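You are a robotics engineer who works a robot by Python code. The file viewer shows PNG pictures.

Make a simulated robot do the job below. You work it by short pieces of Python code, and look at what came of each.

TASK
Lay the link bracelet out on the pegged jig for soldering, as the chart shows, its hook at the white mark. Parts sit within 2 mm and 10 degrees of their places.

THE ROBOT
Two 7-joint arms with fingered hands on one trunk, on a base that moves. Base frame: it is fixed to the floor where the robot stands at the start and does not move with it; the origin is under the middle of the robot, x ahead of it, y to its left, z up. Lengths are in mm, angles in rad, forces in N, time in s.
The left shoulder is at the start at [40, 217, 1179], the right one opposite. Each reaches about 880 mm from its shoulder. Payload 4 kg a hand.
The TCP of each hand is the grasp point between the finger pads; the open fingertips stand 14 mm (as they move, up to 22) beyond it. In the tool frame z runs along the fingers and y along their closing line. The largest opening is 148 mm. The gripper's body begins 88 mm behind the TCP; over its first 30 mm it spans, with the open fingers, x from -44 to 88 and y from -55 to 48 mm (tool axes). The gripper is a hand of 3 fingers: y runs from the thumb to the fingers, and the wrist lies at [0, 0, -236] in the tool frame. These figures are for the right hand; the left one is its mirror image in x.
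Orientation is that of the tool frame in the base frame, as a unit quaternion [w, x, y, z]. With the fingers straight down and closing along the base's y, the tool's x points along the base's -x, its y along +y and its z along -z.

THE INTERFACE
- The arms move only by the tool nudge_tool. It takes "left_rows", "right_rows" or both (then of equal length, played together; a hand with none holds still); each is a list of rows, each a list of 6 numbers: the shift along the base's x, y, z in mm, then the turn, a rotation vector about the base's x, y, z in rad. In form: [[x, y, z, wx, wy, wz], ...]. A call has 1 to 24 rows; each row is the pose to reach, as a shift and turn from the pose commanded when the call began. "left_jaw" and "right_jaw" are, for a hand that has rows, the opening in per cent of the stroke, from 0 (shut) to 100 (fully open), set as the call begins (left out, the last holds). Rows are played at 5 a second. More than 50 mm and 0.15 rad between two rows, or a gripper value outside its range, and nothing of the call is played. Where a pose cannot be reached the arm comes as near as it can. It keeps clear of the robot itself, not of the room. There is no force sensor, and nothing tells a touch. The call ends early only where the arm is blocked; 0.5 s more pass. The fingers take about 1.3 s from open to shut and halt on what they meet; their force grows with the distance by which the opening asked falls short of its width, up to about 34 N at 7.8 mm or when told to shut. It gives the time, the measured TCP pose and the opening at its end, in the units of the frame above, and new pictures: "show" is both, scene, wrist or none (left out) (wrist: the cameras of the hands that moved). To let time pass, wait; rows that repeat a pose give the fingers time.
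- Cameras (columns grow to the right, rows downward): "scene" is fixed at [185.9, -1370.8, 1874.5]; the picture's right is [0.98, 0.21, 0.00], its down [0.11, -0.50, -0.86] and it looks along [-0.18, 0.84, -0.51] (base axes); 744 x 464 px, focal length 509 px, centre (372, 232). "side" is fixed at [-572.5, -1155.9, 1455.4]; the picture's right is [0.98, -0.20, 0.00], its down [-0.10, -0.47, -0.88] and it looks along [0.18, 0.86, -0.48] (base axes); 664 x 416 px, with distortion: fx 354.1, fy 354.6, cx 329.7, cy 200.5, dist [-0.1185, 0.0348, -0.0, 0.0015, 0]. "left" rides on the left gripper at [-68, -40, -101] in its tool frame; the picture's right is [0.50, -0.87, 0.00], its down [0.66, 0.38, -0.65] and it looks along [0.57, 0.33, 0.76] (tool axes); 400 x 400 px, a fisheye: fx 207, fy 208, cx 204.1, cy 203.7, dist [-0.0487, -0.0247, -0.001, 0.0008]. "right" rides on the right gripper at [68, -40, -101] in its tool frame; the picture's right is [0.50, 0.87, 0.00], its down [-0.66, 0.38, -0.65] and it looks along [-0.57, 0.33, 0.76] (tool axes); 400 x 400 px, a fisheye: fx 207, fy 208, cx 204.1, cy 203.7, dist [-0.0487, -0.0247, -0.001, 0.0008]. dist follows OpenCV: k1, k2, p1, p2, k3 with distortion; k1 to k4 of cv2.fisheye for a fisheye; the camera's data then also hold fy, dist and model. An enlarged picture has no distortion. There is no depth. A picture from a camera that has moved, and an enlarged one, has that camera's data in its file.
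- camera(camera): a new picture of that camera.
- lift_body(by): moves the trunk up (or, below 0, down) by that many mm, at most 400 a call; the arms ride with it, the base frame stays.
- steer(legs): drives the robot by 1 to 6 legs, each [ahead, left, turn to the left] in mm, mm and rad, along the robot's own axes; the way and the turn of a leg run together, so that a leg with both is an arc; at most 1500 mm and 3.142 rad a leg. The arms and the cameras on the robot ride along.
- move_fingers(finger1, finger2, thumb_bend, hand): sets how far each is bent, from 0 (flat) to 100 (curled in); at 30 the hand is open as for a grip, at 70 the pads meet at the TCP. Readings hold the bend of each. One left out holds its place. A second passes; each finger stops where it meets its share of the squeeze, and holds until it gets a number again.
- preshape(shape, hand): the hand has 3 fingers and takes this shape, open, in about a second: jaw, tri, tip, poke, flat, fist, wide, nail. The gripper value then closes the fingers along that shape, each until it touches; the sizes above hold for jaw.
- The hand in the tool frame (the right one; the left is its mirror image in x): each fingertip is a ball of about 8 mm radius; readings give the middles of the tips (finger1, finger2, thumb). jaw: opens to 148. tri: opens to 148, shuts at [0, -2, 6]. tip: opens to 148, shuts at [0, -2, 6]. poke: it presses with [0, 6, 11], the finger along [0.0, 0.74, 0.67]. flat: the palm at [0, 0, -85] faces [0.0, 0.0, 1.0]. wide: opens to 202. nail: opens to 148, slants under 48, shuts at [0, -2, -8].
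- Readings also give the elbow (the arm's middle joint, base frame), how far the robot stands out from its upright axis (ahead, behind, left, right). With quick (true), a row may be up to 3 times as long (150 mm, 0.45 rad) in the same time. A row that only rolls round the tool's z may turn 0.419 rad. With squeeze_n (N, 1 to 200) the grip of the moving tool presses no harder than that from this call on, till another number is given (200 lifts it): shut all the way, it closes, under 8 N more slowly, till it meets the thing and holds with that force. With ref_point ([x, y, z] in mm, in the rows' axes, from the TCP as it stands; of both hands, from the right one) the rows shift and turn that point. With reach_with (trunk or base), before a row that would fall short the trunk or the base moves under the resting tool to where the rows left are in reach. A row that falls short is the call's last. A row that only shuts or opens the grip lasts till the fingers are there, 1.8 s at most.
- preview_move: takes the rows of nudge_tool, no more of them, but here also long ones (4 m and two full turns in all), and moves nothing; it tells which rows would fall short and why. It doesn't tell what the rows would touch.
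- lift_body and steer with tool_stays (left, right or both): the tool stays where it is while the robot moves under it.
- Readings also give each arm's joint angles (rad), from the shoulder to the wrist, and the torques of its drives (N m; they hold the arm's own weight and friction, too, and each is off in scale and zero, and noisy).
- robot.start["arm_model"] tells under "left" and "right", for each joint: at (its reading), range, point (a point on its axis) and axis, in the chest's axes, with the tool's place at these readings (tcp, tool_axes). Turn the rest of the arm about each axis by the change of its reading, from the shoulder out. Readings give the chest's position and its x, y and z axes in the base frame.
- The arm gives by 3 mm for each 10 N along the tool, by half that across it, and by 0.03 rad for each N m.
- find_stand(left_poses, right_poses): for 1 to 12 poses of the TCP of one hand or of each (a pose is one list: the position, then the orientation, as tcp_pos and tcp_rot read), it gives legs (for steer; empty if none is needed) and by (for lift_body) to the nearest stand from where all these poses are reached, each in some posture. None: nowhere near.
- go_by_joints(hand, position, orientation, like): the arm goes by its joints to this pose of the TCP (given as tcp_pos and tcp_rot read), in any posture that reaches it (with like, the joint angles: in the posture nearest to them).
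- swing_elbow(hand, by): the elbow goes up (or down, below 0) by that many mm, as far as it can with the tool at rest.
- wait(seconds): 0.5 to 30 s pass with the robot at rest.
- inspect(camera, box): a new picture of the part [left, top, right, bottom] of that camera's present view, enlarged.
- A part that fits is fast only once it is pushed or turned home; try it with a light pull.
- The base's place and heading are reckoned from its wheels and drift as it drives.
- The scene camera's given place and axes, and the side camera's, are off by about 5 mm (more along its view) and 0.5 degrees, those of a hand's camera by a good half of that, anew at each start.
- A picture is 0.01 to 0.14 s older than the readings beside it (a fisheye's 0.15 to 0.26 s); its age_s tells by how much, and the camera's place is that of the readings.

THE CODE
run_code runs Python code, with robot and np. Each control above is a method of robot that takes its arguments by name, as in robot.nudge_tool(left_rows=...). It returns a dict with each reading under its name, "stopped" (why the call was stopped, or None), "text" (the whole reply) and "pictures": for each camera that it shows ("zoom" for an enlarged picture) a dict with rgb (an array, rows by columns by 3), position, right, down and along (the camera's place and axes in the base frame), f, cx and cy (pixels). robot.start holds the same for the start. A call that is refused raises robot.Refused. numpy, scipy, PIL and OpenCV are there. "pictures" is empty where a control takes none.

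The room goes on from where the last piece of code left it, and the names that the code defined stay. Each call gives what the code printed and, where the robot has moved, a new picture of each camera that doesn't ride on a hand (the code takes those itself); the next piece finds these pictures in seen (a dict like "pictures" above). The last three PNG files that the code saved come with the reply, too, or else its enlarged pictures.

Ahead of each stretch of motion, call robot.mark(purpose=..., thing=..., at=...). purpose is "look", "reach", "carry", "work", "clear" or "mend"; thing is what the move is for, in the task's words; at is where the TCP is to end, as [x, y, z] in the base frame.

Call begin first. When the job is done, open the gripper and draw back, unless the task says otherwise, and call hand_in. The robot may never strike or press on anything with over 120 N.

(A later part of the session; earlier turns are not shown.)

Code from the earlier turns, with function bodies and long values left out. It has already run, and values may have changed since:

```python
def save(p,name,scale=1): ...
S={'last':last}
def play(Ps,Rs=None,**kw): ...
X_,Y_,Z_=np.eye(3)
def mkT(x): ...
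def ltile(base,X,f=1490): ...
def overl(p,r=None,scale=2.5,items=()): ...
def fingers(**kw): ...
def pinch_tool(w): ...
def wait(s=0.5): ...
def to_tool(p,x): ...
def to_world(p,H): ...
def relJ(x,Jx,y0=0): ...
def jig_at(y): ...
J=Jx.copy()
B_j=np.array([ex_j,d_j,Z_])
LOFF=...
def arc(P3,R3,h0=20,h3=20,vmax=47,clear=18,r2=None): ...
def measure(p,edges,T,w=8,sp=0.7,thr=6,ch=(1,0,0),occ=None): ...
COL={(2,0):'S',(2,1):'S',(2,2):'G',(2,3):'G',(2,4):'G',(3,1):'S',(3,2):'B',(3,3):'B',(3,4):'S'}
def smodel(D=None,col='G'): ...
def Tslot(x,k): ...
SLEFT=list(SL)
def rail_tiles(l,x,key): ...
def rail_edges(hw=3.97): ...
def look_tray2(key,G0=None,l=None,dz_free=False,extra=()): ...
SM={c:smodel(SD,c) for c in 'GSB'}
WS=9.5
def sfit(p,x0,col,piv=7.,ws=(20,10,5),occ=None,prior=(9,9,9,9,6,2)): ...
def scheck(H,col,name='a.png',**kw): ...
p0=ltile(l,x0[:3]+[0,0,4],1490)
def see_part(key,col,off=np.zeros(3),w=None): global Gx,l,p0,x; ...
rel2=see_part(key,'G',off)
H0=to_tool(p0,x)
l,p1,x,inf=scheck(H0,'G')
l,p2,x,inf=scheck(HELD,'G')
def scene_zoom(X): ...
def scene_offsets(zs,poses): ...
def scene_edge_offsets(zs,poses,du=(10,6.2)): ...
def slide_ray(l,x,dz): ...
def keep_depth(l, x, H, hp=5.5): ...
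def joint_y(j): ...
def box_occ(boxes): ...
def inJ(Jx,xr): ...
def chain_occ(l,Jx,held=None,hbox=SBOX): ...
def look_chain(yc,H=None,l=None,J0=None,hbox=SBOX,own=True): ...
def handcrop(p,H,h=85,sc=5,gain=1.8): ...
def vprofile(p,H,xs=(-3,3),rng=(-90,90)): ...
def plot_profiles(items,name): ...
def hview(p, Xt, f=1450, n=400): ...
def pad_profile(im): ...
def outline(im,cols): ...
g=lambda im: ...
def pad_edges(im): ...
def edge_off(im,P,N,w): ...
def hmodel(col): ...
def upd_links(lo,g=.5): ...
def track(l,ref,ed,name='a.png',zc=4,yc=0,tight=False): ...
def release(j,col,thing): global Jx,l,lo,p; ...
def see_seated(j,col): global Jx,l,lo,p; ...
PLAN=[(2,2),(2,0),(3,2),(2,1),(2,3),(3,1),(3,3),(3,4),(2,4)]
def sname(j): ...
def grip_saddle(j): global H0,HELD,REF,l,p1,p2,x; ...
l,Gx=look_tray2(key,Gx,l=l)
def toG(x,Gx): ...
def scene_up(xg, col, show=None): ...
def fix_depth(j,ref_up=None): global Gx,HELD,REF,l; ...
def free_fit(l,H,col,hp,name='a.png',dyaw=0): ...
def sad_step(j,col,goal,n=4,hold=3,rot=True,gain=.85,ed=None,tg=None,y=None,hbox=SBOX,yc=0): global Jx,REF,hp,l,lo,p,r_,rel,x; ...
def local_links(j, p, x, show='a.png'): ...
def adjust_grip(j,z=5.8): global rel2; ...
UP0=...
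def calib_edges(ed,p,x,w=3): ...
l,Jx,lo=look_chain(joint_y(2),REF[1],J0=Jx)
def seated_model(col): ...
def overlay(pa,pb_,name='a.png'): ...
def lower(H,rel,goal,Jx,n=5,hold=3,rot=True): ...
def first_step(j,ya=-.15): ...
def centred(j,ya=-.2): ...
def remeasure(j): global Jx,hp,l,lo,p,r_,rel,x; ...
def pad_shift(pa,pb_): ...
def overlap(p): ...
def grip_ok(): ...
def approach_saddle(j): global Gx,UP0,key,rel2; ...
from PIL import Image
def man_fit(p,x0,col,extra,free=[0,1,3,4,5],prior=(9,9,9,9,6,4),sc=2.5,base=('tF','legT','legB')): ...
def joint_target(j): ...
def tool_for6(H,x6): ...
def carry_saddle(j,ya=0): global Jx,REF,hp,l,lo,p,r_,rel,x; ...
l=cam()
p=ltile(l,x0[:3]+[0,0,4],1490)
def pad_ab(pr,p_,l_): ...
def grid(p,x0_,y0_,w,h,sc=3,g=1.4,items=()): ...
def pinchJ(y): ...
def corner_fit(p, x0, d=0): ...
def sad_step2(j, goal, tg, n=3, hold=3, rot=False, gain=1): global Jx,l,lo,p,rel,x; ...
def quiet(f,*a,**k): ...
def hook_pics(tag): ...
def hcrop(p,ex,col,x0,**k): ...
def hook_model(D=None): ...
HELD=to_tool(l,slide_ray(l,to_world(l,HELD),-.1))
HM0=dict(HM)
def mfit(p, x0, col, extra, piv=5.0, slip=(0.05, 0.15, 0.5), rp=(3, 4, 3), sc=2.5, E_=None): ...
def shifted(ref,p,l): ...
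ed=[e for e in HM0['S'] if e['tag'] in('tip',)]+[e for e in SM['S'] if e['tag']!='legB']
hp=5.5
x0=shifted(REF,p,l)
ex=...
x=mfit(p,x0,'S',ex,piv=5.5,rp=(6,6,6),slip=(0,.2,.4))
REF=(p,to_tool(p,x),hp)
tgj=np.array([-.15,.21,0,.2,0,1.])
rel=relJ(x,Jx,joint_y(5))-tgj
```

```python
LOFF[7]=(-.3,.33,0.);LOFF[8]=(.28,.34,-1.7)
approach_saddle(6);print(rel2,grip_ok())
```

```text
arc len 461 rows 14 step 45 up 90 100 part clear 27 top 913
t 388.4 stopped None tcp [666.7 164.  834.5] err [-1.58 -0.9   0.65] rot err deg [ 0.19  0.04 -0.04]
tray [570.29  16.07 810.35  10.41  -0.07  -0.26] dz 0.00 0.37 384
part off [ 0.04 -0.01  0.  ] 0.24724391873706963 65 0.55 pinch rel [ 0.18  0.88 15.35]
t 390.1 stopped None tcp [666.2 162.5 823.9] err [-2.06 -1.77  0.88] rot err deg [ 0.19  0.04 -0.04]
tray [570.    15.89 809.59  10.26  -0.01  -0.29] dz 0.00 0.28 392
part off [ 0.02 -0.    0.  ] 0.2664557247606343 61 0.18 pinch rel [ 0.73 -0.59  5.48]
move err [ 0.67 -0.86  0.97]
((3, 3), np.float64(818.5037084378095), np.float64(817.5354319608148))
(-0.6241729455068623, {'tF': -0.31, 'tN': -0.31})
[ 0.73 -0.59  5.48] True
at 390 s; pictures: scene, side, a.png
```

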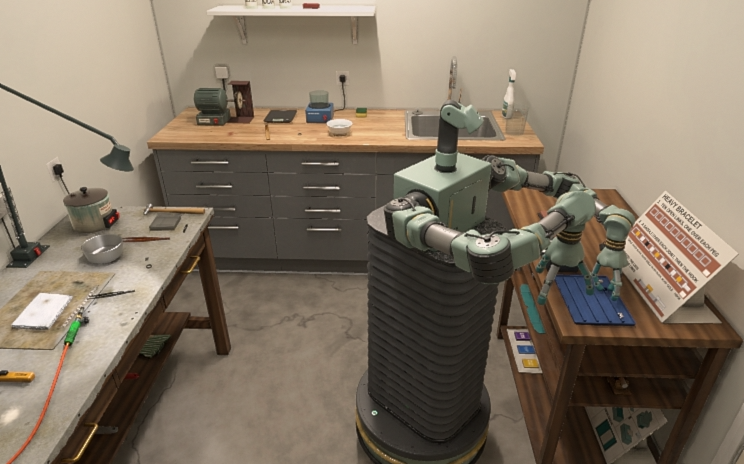

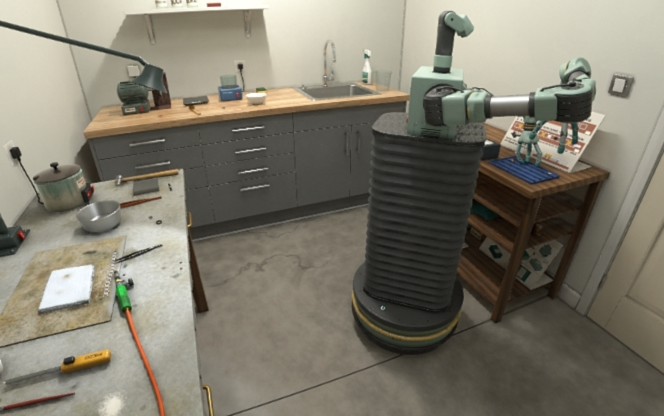

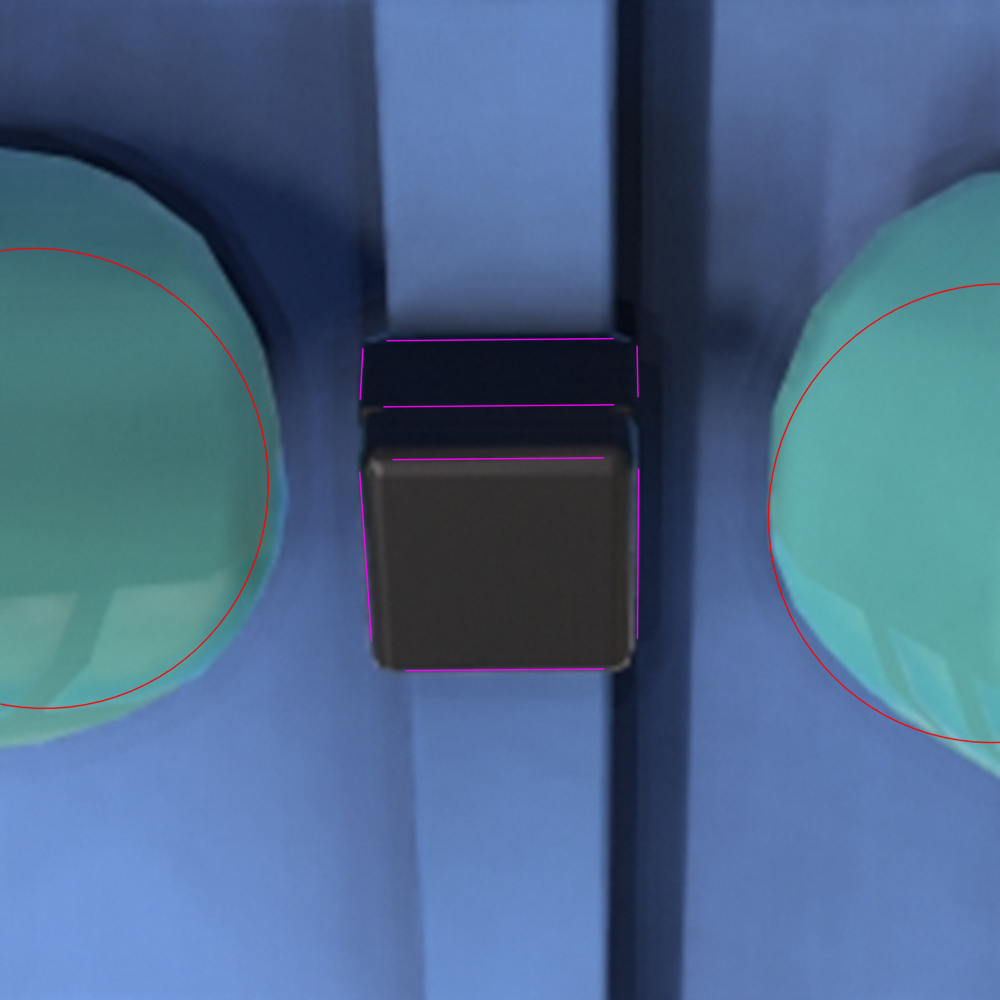

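```python
def grip_saddle(j):
    global HELD,REF,l,p1,p2,x,H0
    col=COL[PLAN[j]];assert grip_ok();H0=to_tool(p0,x);hp0=rel2[2]
    fingers(finger1=67.2,thumb_bend=67.2);wait(1.5);print('gap',S['last']['left_finger_gap'])
    l,p1,x,inf=scheck(H0,col);assert inf['n']>=20 and inf['med']<.7;SLEFT.remove(PLAN[j])
    H1=to_tool(p1,x);d=(H1[1]-H0[1]);assert np.abs(d).max()<2.2
    robot.mark(purpose='carry',thing=sname(j)+' to its joint',at=jig_at(joint_y(j)))
    P=S['P'].copy();play([P+Z_*h for h in(1,2.4,3.6,3.6,3.6,3.6)]);print('gap',S['last']['left_finger_gap'])
    l,p2,x,inf=scheck(H1,col,name='b.png');x=keep_depth(l,x,H0);HELD=to_tool(l,x)
    hp=(l['tcp']+l['Rt']@pinch_tool(WS)-x[:3])[2]+.15;REF=(p2,HELD,hp);print('pinch height',hp0,hp,'pads',np.round(pad_shift(p1,p2),1).tolist(),'tilt',x[3:]-Gx[3:6],'overlap',overlap(p2))
grip_saddle(6)
Image.fromarray(grid(p2,320,300,360,400,g=2.6)).save('c.png')
```

```text
t 391.2 None bend [66.0, 42.0, 67.0] tips [[-12.4, 7.2, 6.9], [0.1, -14.1, 5.8]] dist 24.72
t 392.8 bend [67.0, 42.0, 68.0] tips [[-11.2, 7.1, 5.7], [0.1, -13.3, 7.2]] dist 23.37 [666.2, 162.5, 824.1]
gap 9.3
held moved: tips [ 1.48 -1.05 -0.01] top [ 1.56 -1.2  -0.01] [8.94 1.25 0.43] 42 0.28 {'tL': (0.1, 3), 'tF': (0.3, 10), 'legB': (1.8, 10), 'legT': (0.1, 11), 'legVL': (-1.6, 3)}
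t 394.1 stopped None tcp [667.5 163.2 827.1] err [-0.76 -1.07  0.48] rot err deg [ 0.19  0.04 -0.04]
gap 9.3
held moved: tips [-0.43 -0.02 -0.  ] top [-0.4   0.05 -0.  ] [-0.02 -0.59  0.26] 37 0.26 {'tL': (0.0, 2), 'tF': (0.4, 10), 'legB': (0.4, 11), 'legT': (0.1, 9)}
pinch height 5.484938882966162 5.455574880142217 pads [[0.7, 0.4], [0.4, 0.1]] tilt [9.27 0.56 0.78] overlap 0.8441103003531598
at 394 s; pictures: scene, side, a.png, b.png, c.png
```

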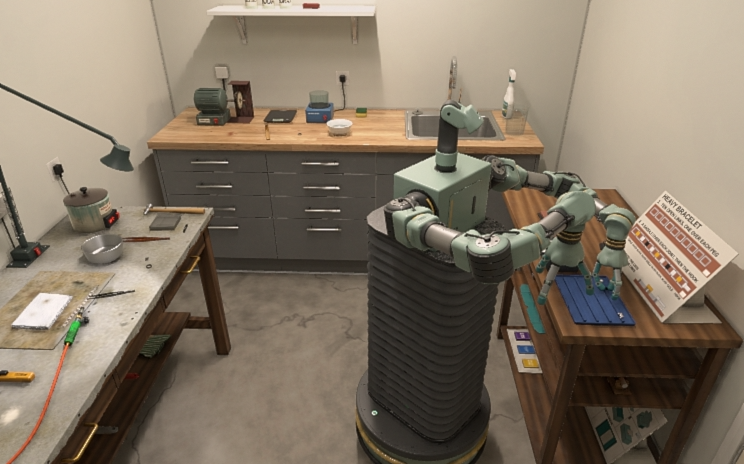

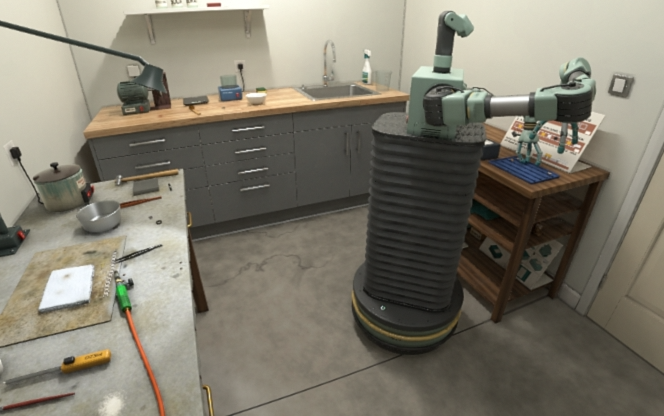

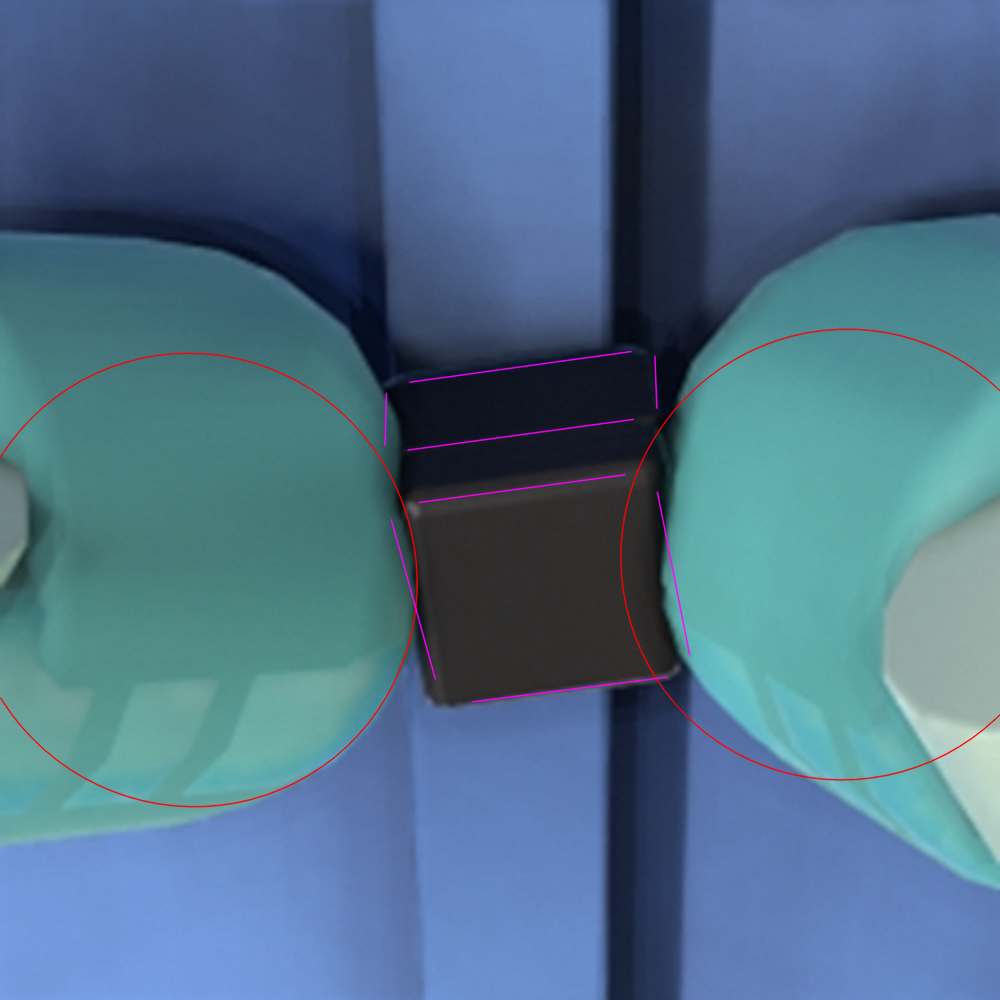

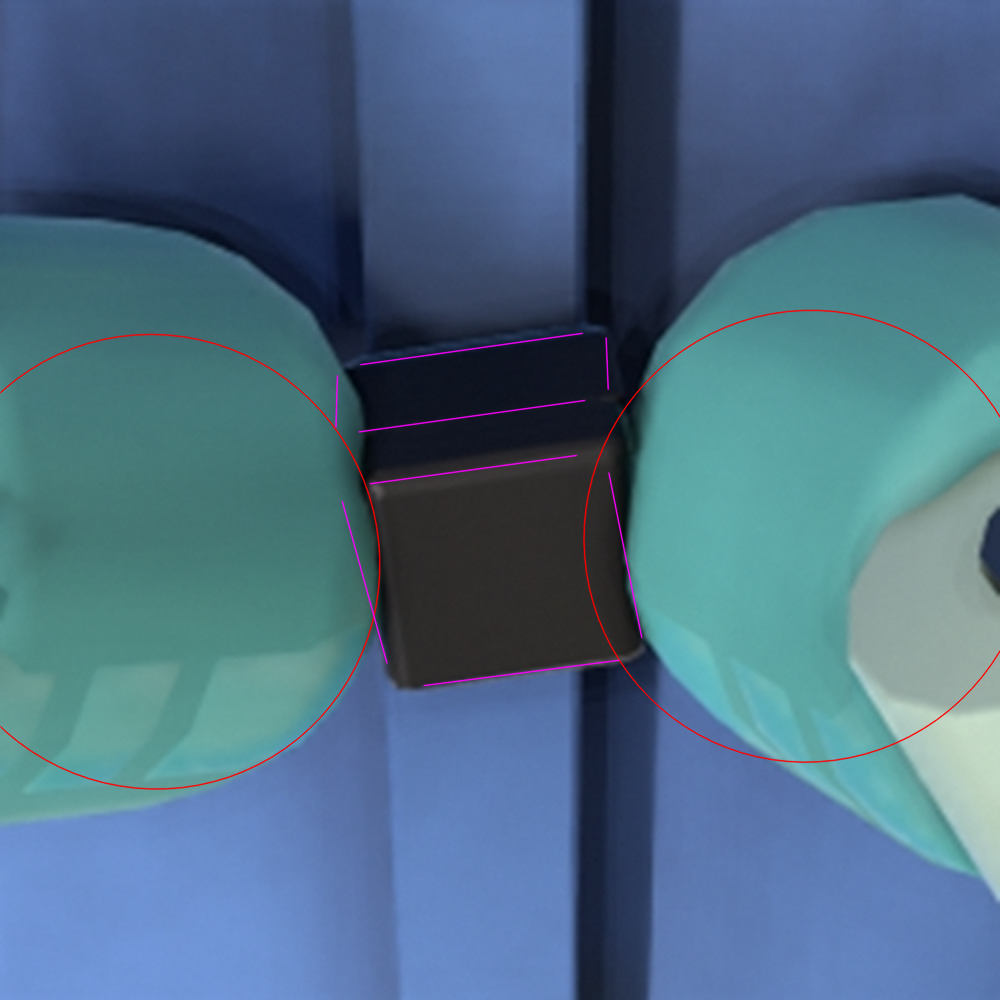

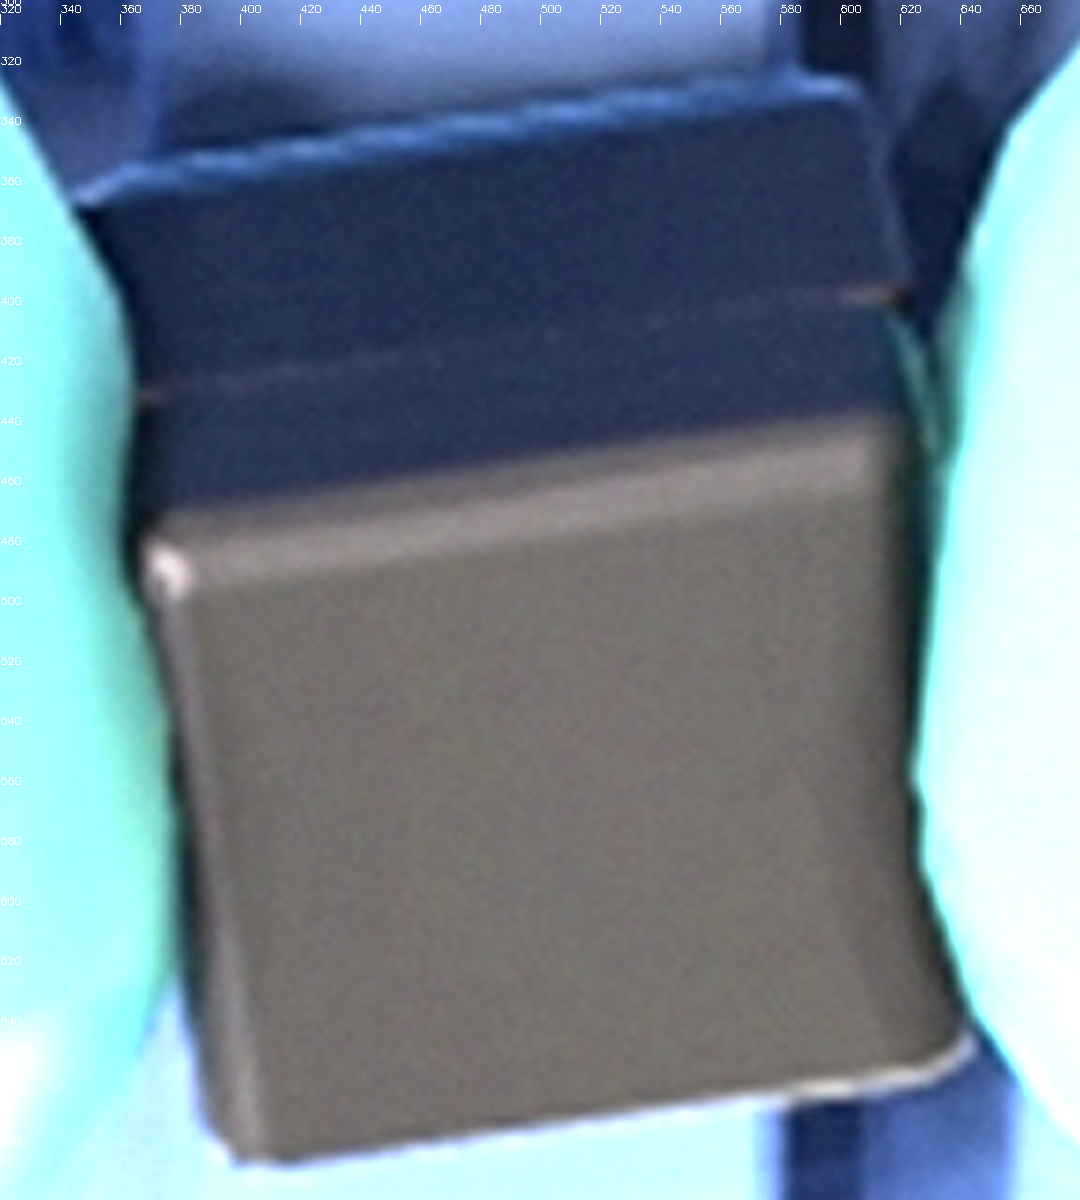

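```python
ex=[('legVR',(609,338)),('legVR',(614,362)),('legVR',(620,390)),('tL',(379,632)),('tL',(383,652)),('tL',(386,668)),('legT',(370,431.5)),('legT',(450,419.5)),('legT',(612,397)),('legB',(380,360)),('legB',(480,345.5)),('legB',(580,331)),('tF',(430,686)),('tF',(560,669))]
xk=x.copy();x=mfit(p2,xk,'B',ex,piv=5.4,rp=(10,6,10),slip=(0,.5,.05));print(x[3:]-Gx[3:6])
ed=[e for e in HM0['G'] if e['tag']=='tip']+[e for e in SM['B'] if e['tag']!='legB']
save({'rgb':overl(p2,items=[(ed,mkT(x),(255,0,255))])},'a.png')
HELD=to_tool(l,x);REF=(p2,HELD,REF[2]);fix_depth(6,UP0[0]);print(REF[2])
```

```text
change [ 0.17  0.02  0.01 -3.67  0.36  5.11] res [-0.4 -0.1  0.3  0.  -0.1 -0.1 -0.1 -0.  -0.7  0.7  0.5  0.3 -0.2 -1. ]
[5.61 0.89 5.93]
tray [569.58  15.63 811.23  10.28  -0.11  -0.19] dz -0.00 0.33 318
scene -0.5280696566915073 {'tF': -0.68, 'tN': -0.69} depth fix 0.03050898057630318
5.374218593738805
at 394 s; pictures: a.png, c.png
```

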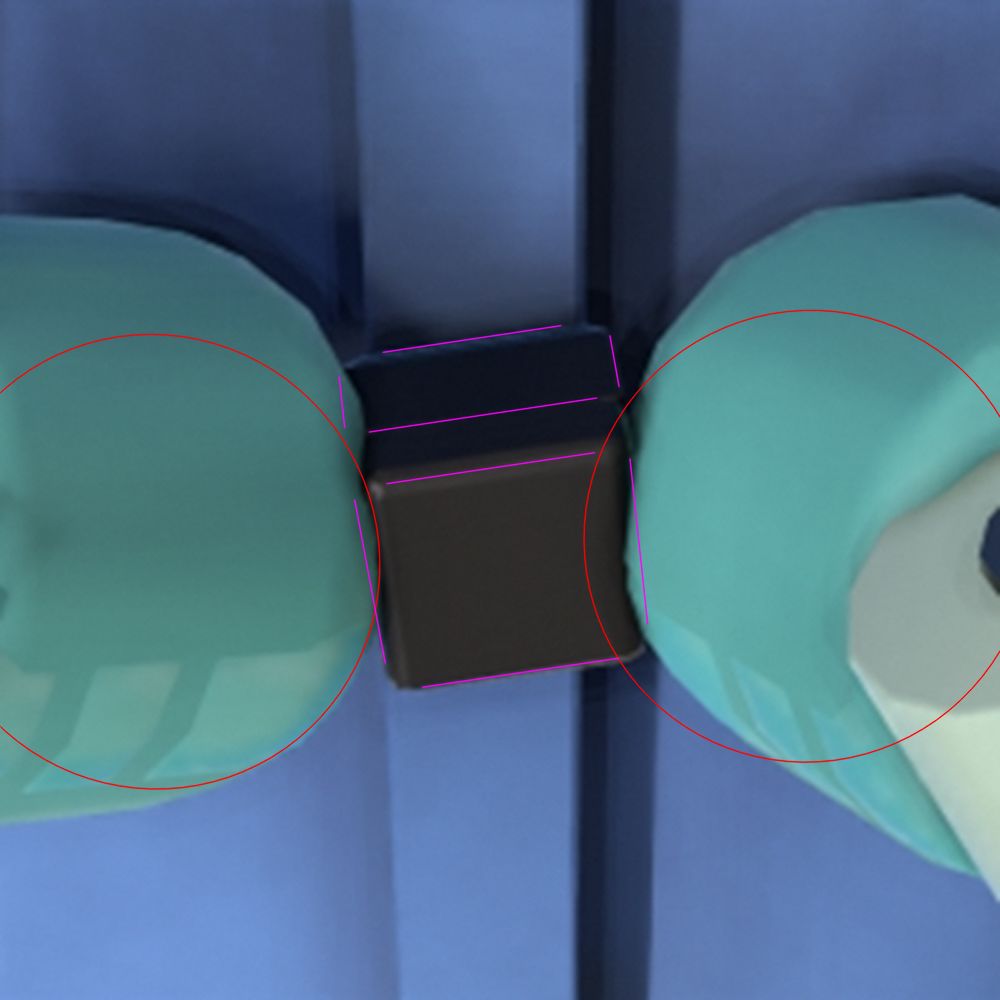

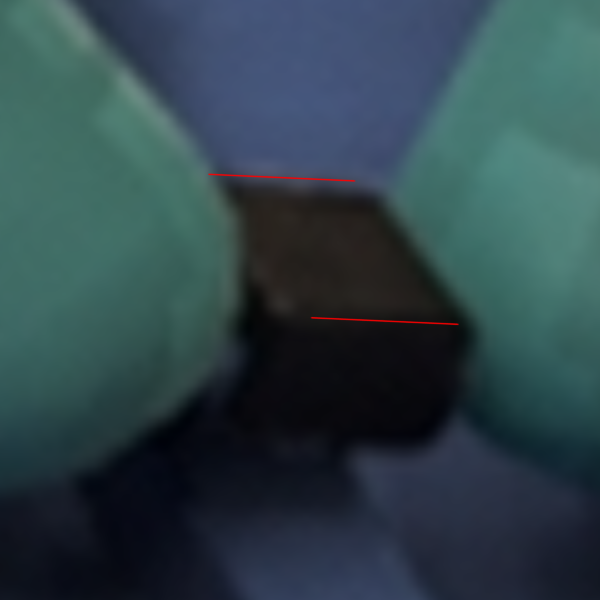

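```python
def carry2(j,ya=-.65,hz=16):
    global l,Jx,lo,p,x,rel,tgj
    tgj=tg=joint_target(j)[0]
    R,t=mkT(np.r_[J[:4],0,0]);Pt,Rt_=tool_for6(HELD,np.r_[t+R@np.array([tg[0],joint_y(j)+tg[1]+ya,hz]),J[3]+tg[3],0,tg[5]])
    Ps,Rs=arc(Pt+S['joff'],Rt_,h0=70,h3=70);play(Ps+Ps[-1:]*4,Rs+Rs[-1:]*4)
    l,Jx,lo=look_chain(joint_y(j),HELD);upd_links(lo);x=to_world(l,HELD);p=ltile(l,x[:3]+[0,0,4],1490);ps=pad_shift(REF[0],p)
    tgj=joint_target(j)[0];rel=relJ(x,Jx,joint_y(j))-tgj;print('REL',rel,'target',joint_target(j),'pads',np.round(ps,1).tolist(),'overlap',overlap(p),'gap',S['last']['left_finger_gap'])
    S['joff']=S['joff']-0.4*(rel[:3]-[0,ya,hz])@B_j;S['ref0']=REF
    save({'rgb':overl(p,items=[(ed,mkT(x),(255,0,255))])},'a.png')
S['roll']=3.8;carry2(6)
Image.fromarray(grid(p,320,300,360,400,g=2.6)).save('c.png')
```

```text
arc len 441 rows 14 step 43 up 110 80 part clear 27 top 913
t 397.8 stopped None tcp [543.4 530.2 856.9] err [-2.06  0.01  0.61] rot err deg [0.28 0.25 0.15]
L4 [ 0.25 -0.07  3.59] n69  L5 [ 0.17 -0.17  0.86] n66  L6 [-0.17  0.45  0.02] n97  L7 [-0.3   0.42  0.16] n36  L8 [ 0.48  0.23 -1.66] n52  L9 [-0.21  0.44  0.27] n134
chain [516.39 669.68 828.5   11.72   0.02  -0.29] 684 0.25
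REL [-0.32  0.12 16.72  0.01  0.16  0.49] target (array([-0.22,  0.36,  0.  ,  0.03,  0.  ,  3.8 ]), np.float64(0.49556297686183715), np.float64(0.3796688976092938)) pads [[0.3, 0.3], [-0.9, -0.1]] overlap 0.8473170040758986 gap 9.2
at 398 s; pictures: scene, side, a.png, c.png
```

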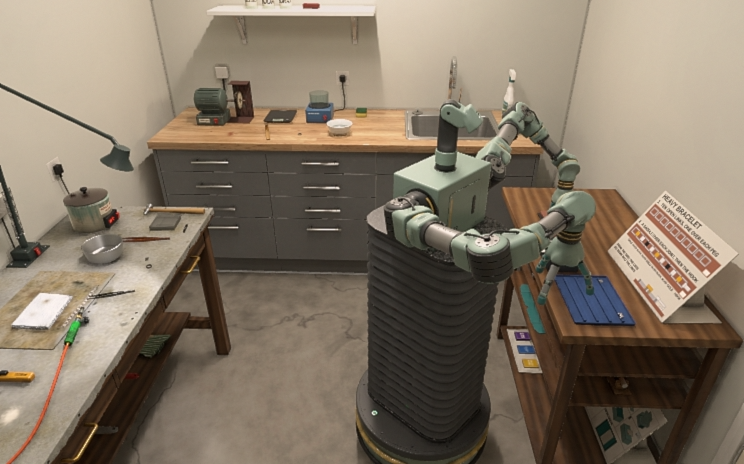

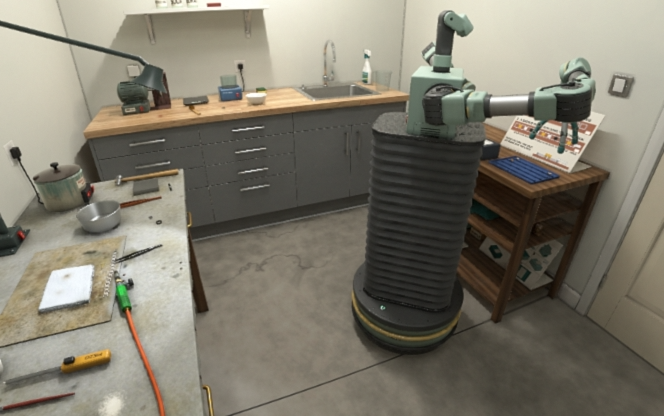

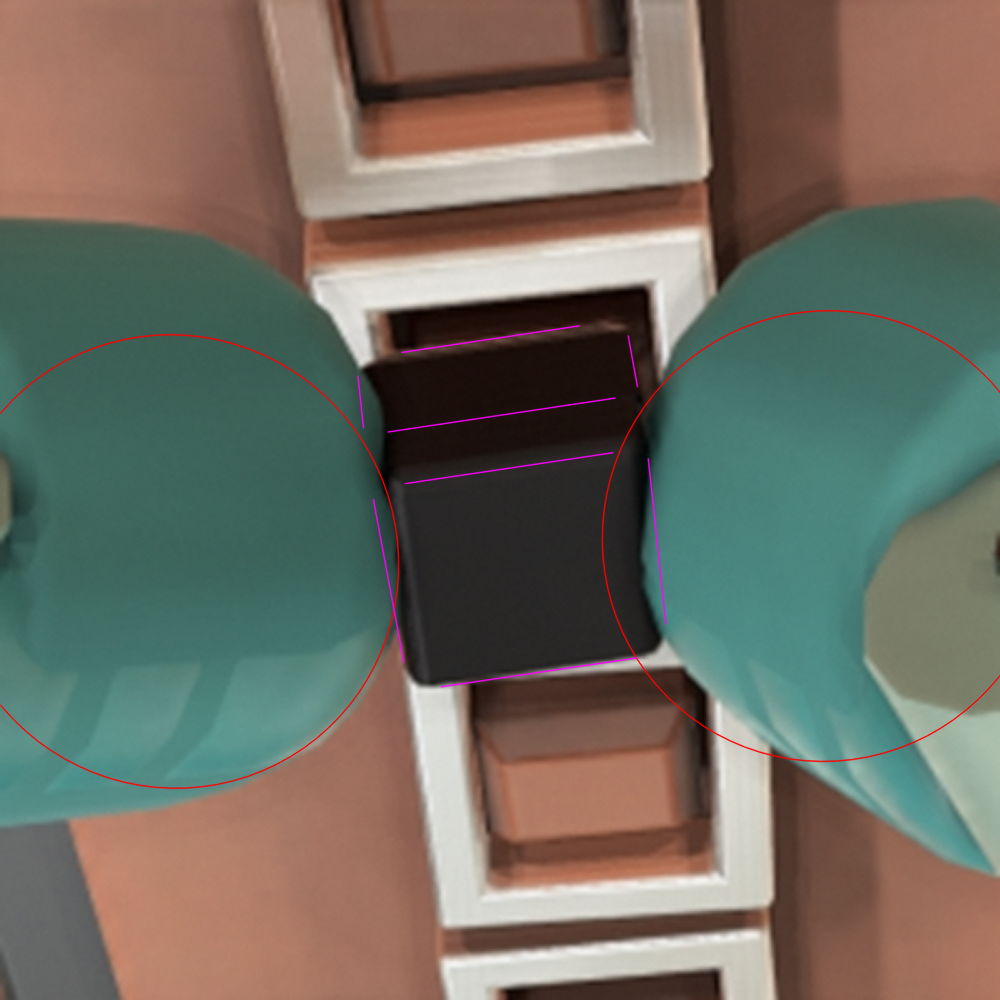

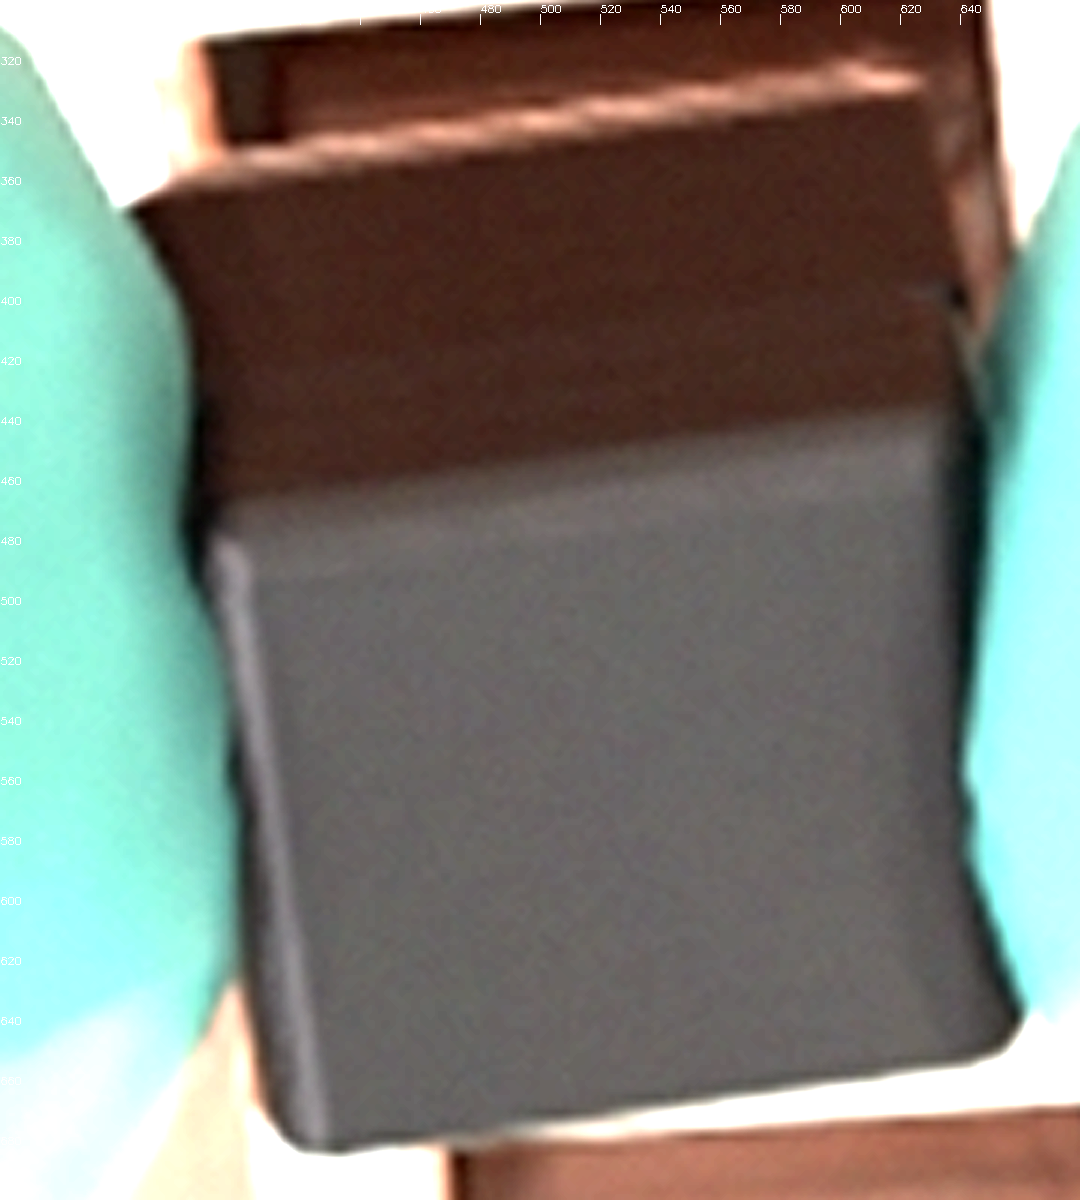

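```python
x[2]-=.1;hp=5.5;REF=(p,to_tool(p,x),hp);rel=relJ(x,Jx,joint_y(6))-tgj
sad_step2(6,[0,-.62,8.7],tgj,n=7,hold=2,rot=True,gain=.75);local_links(6,p,x,None);print(S['last']['left_finger_gap'])
```

```text
t 399.7 stopped None tcp [543.6 530.7 849.1] err [-2.13  0.98  0.72] rot err deg [0.02 0.15 0.21]
L4 [0.3  0.05 3.38] n69  L5 [ 0.16 -0.1   0.89] n65  L6 [-0.19  0.56 -0.01] n85  L8 [ 0.51  0.23 -1.64] n81  L9 [-0.19  0.5   0.42] n134
chain [515.48 670.51 828.1   11.85   0.09  -0.23] 678 0.23
REL [-0.32 -1.78  8.89 -0.05 -0.31  0.15] arm err [-0.24 -1.34  0.19] pads [[1.9, -0.3], [-0.4, -0.2]] overlap 0.8625081643618895 pinch [-0.68 -1.01 14.17]
link y {6: {'oF': 0.47, 'iF': 0.57}, 7: {'oF': 0.3}} table 0.4 0.33
9.2
at 400 s; pictures: scene, side, a.png
```

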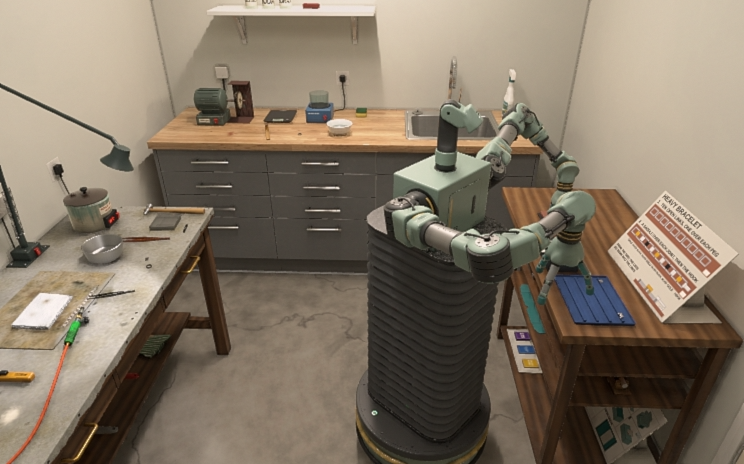

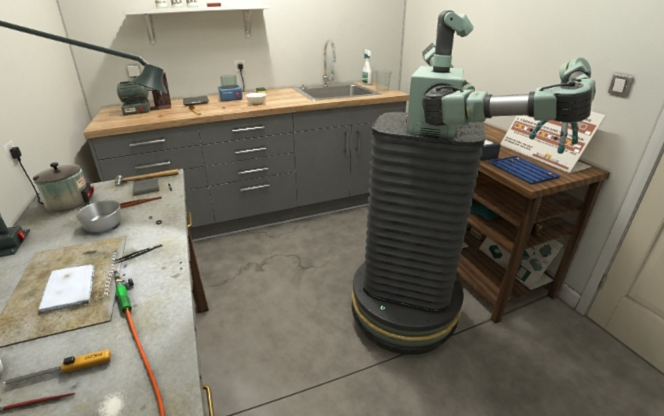

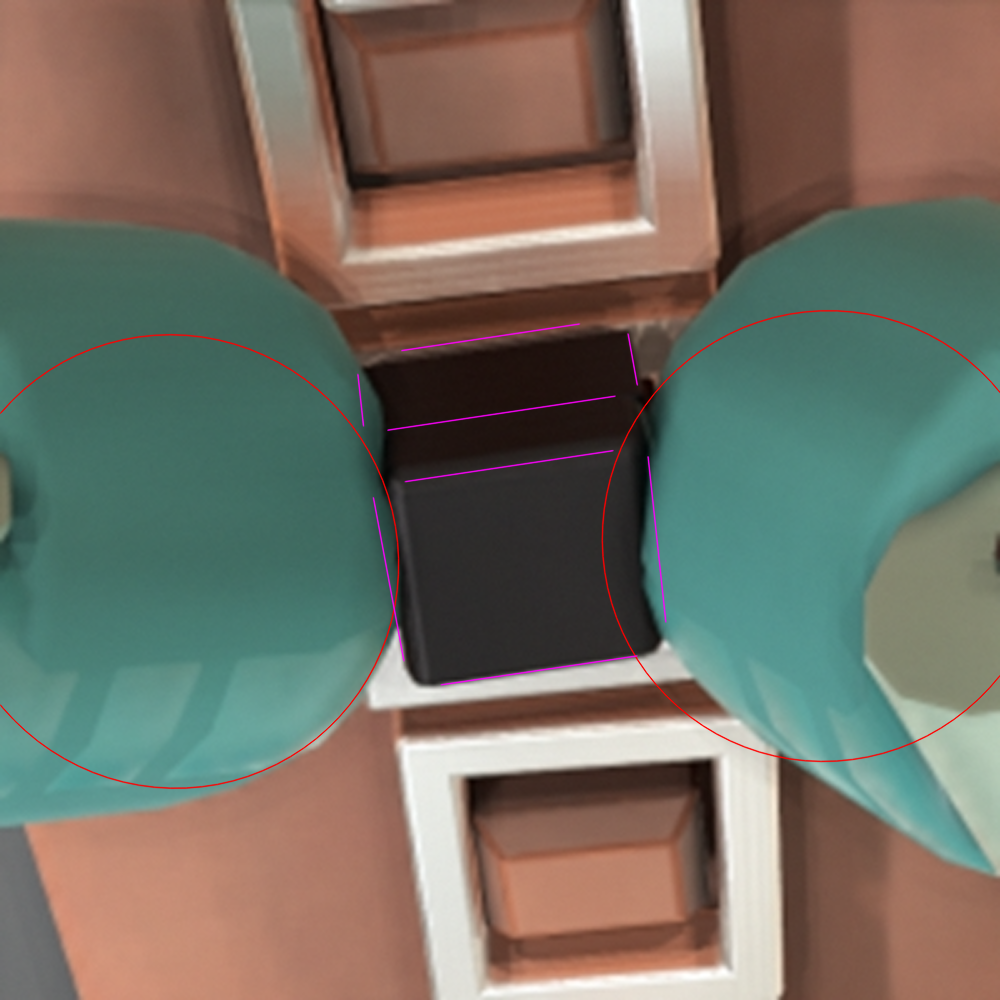

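```python
sad_step2(6,[0,-.58,8.8],tgj,n=3,hold=3,gain=.72);local_links(6,p,x,None);print(S['last']['left_finger_gap'])
```

```text
t 401.0 stopped None tcp [544.9 528.2 849.6] err [-0.88 -2.41  1.31] rot err deg [-0.13  0.34  0.03]
L4 [0.25 0.01 3.59] n69  L5 [ 0.16 -0.1   0.92] n65  L6 [-0.2   0.59  0.09] n65  L8 [ 0.45  0.32 -1.69] n92  L9 [-0.18  0.42  0.36] n133
chain [516.38 668.36 828.57  11.78   0.08  -0.2 ] 679 0.23
REL [ 0.18 -0.54  8.18  0.   -0.37  0.01] arm err [ 0.27  0.37 -0.62] pads [[1.9, -0.2], [-0.4, -0.3]] overlap 0.8504929240713603 pinch [-0.2   0.22 13.45]
link y {6: {'iF': 0.63}, 7: {'oF': 0.32}} table 0.4 0.33
9.2
at 401 s; pictures: scene, side, a.png
```

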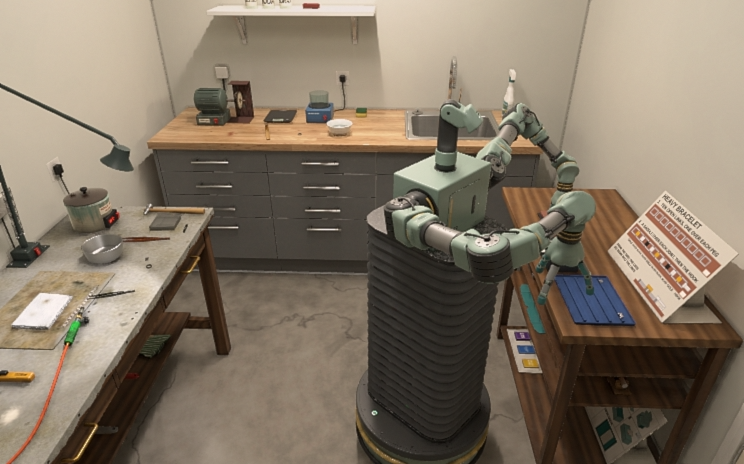

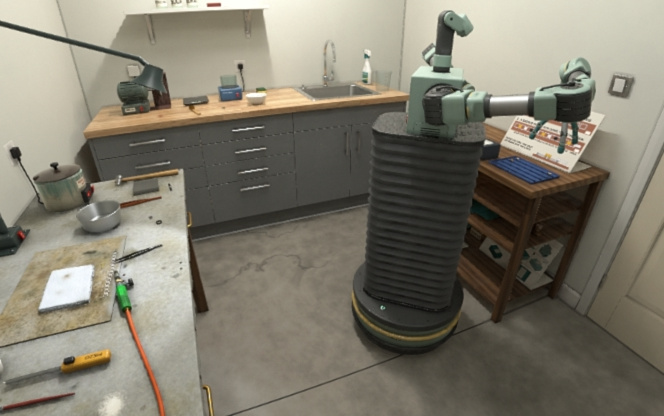

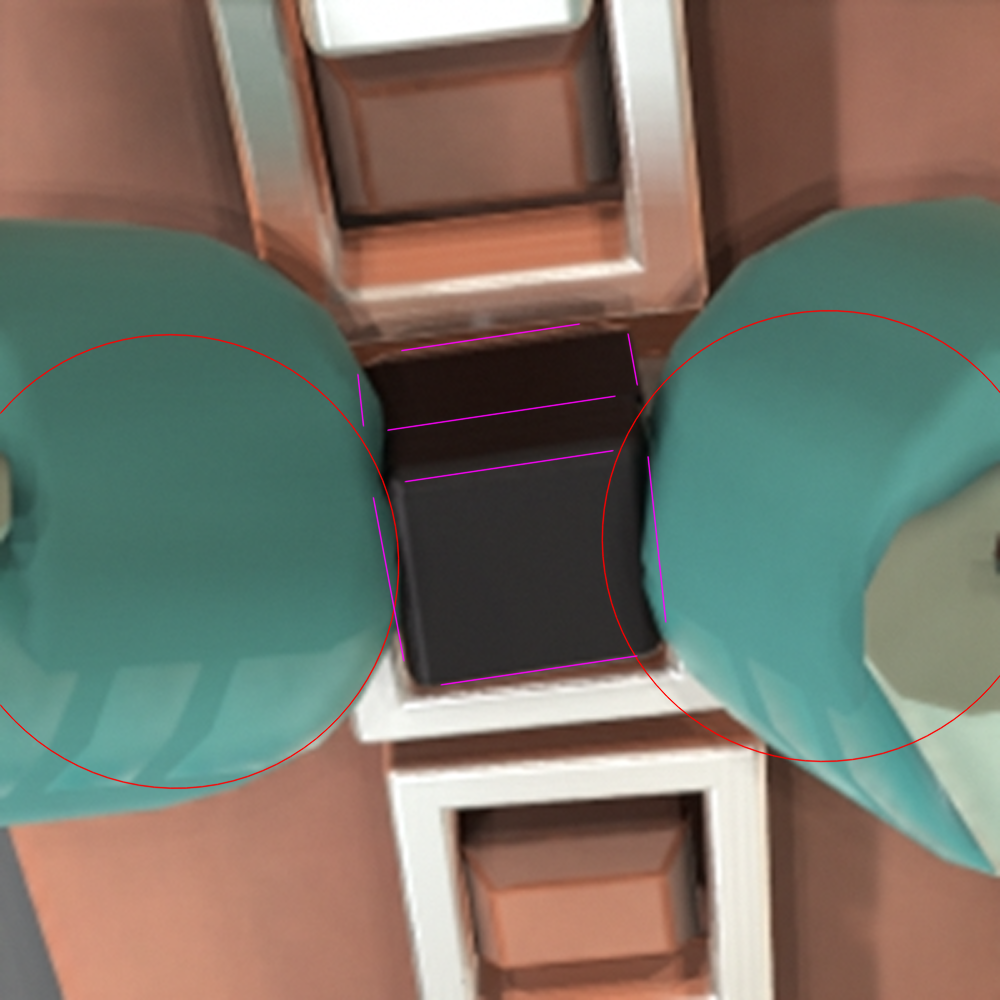

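```python
S['roll']=0
xs=release(6,'B',sname(6))
```

```text
t 402.4 None bend [65.0, 42.0, 66.0] tips [[-13.5, 8.5, 5.6], [-0.1, -16.9, 6.7]] dist 28.74
L4 [0.17 0.22 2.48] n66  L5 [ 0.15 -0.04  0.9 ] n65  L6 [-0.19  0.62  0.11] n53  L7 [-0.08  0.34 -0.01] n37  L8 [ 0.3   0.31 -1.89] n115  L9 [-0.17  0.47  0.33] n133
chain [516.34 668.39 828.81  11.8    0.12  -0.24] 725 0.2
seated [-0.32 -0.36  0.3   0.86  0.    0.  ] 33 0.38 {'tL': (-0.0, 11), 'tF': (0.4, 10), 'band': (0.9, 12)}
at 402 s; pictures: scene, side, a.png
```

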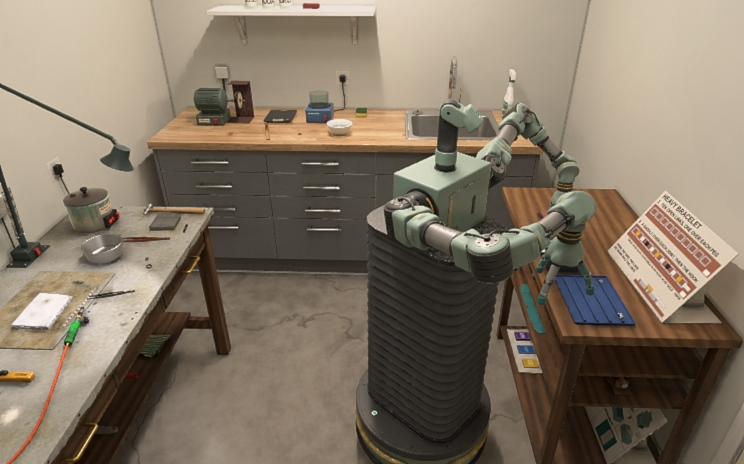

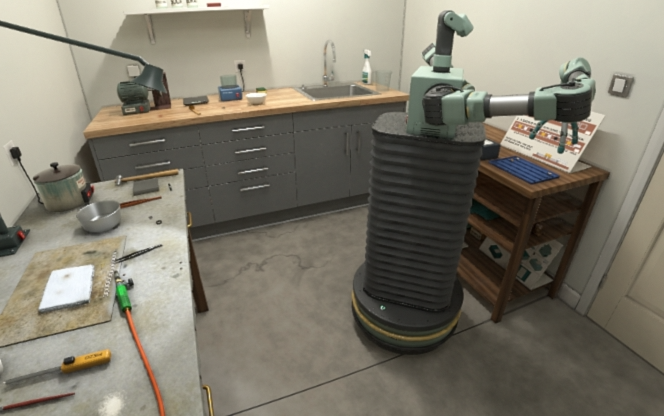

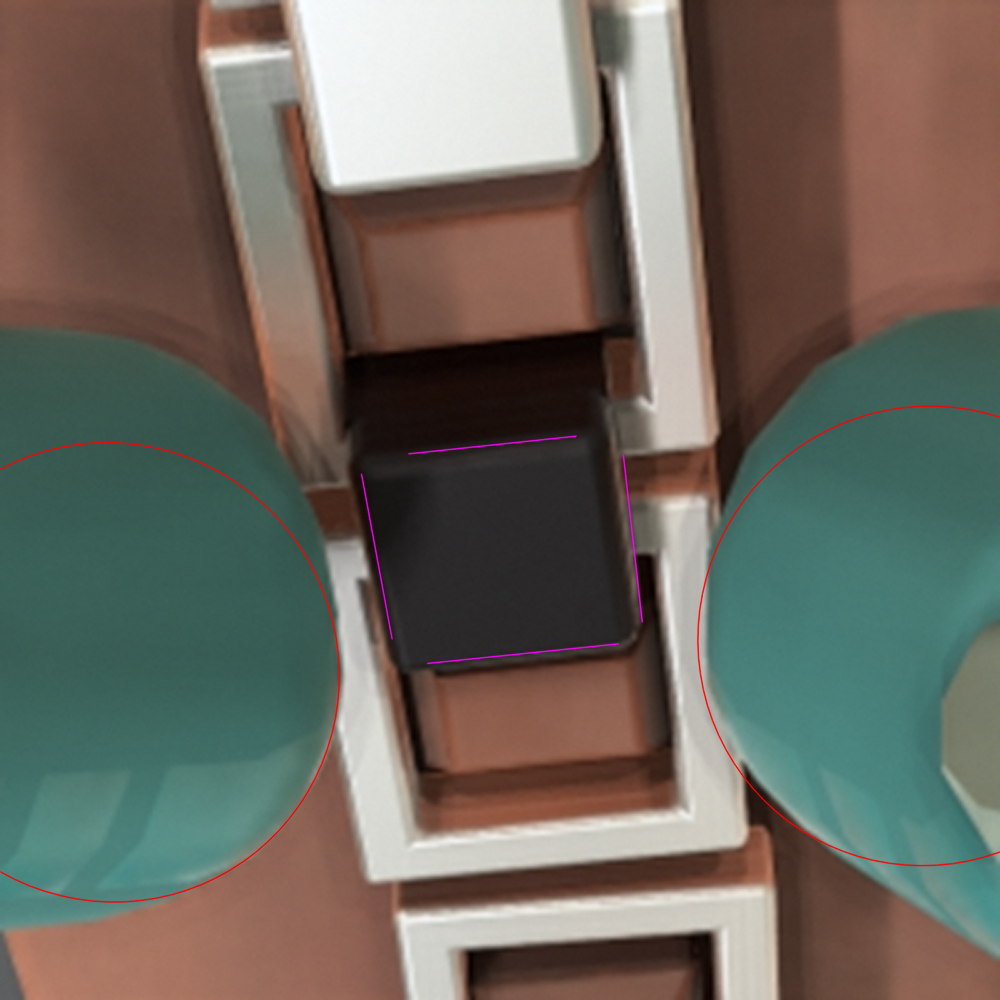

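```python
LOFF[6]=(-.18,.52,.05);LOFF[7]=(-.22,.33,0.);LOFF[8]=(.33,.3,-1.7);LOFF[9]=(-.17,.46,.35)
approach_saddle(7);print(rel2,grip_ok())
```

```text
arc len 400 rows 13 step 43 up 90 100 part clear 29 top 913
t 405.9 stopped None tcp [658.2 207.  832.4] err [-2.22 -1.85 -1.71] rot err deg [-0.01  0.12 -0.16]
tray [570.41  15.17 811.8   10.34  -0.27  -0.67] dz -0.00 0.28 163
part off [ 0.05 -0.06  0.  ] 0.2972284332445714 71 0.19 pinch rel [-0.04 -0.47 14.41]
t 407.6 stopped None tcp [657.7 207.1 822.9] err [-2.69 -2.08 -0.24] rot err deg [-0.01  0.12 -0.16]
tray [570.03  15.32 810.35  10.33  -0.26  -0.37] dz -0.00 0.23 175
part off [0. 0. 0.] 0.1976155054261337 71 0.09 pinch rel [0.21 0.26 5.17]
move err [0.23 0.4  1.73]
((3, 4), np.float64(819.6999553572742), np.float64(817.9672842077174))
(-0.6614772607501309, {'tF': 0.35, 'tN': 0.34})
[0.21 0.26 5.17] True
at 408 s; pictures: scene, side, a.png
```

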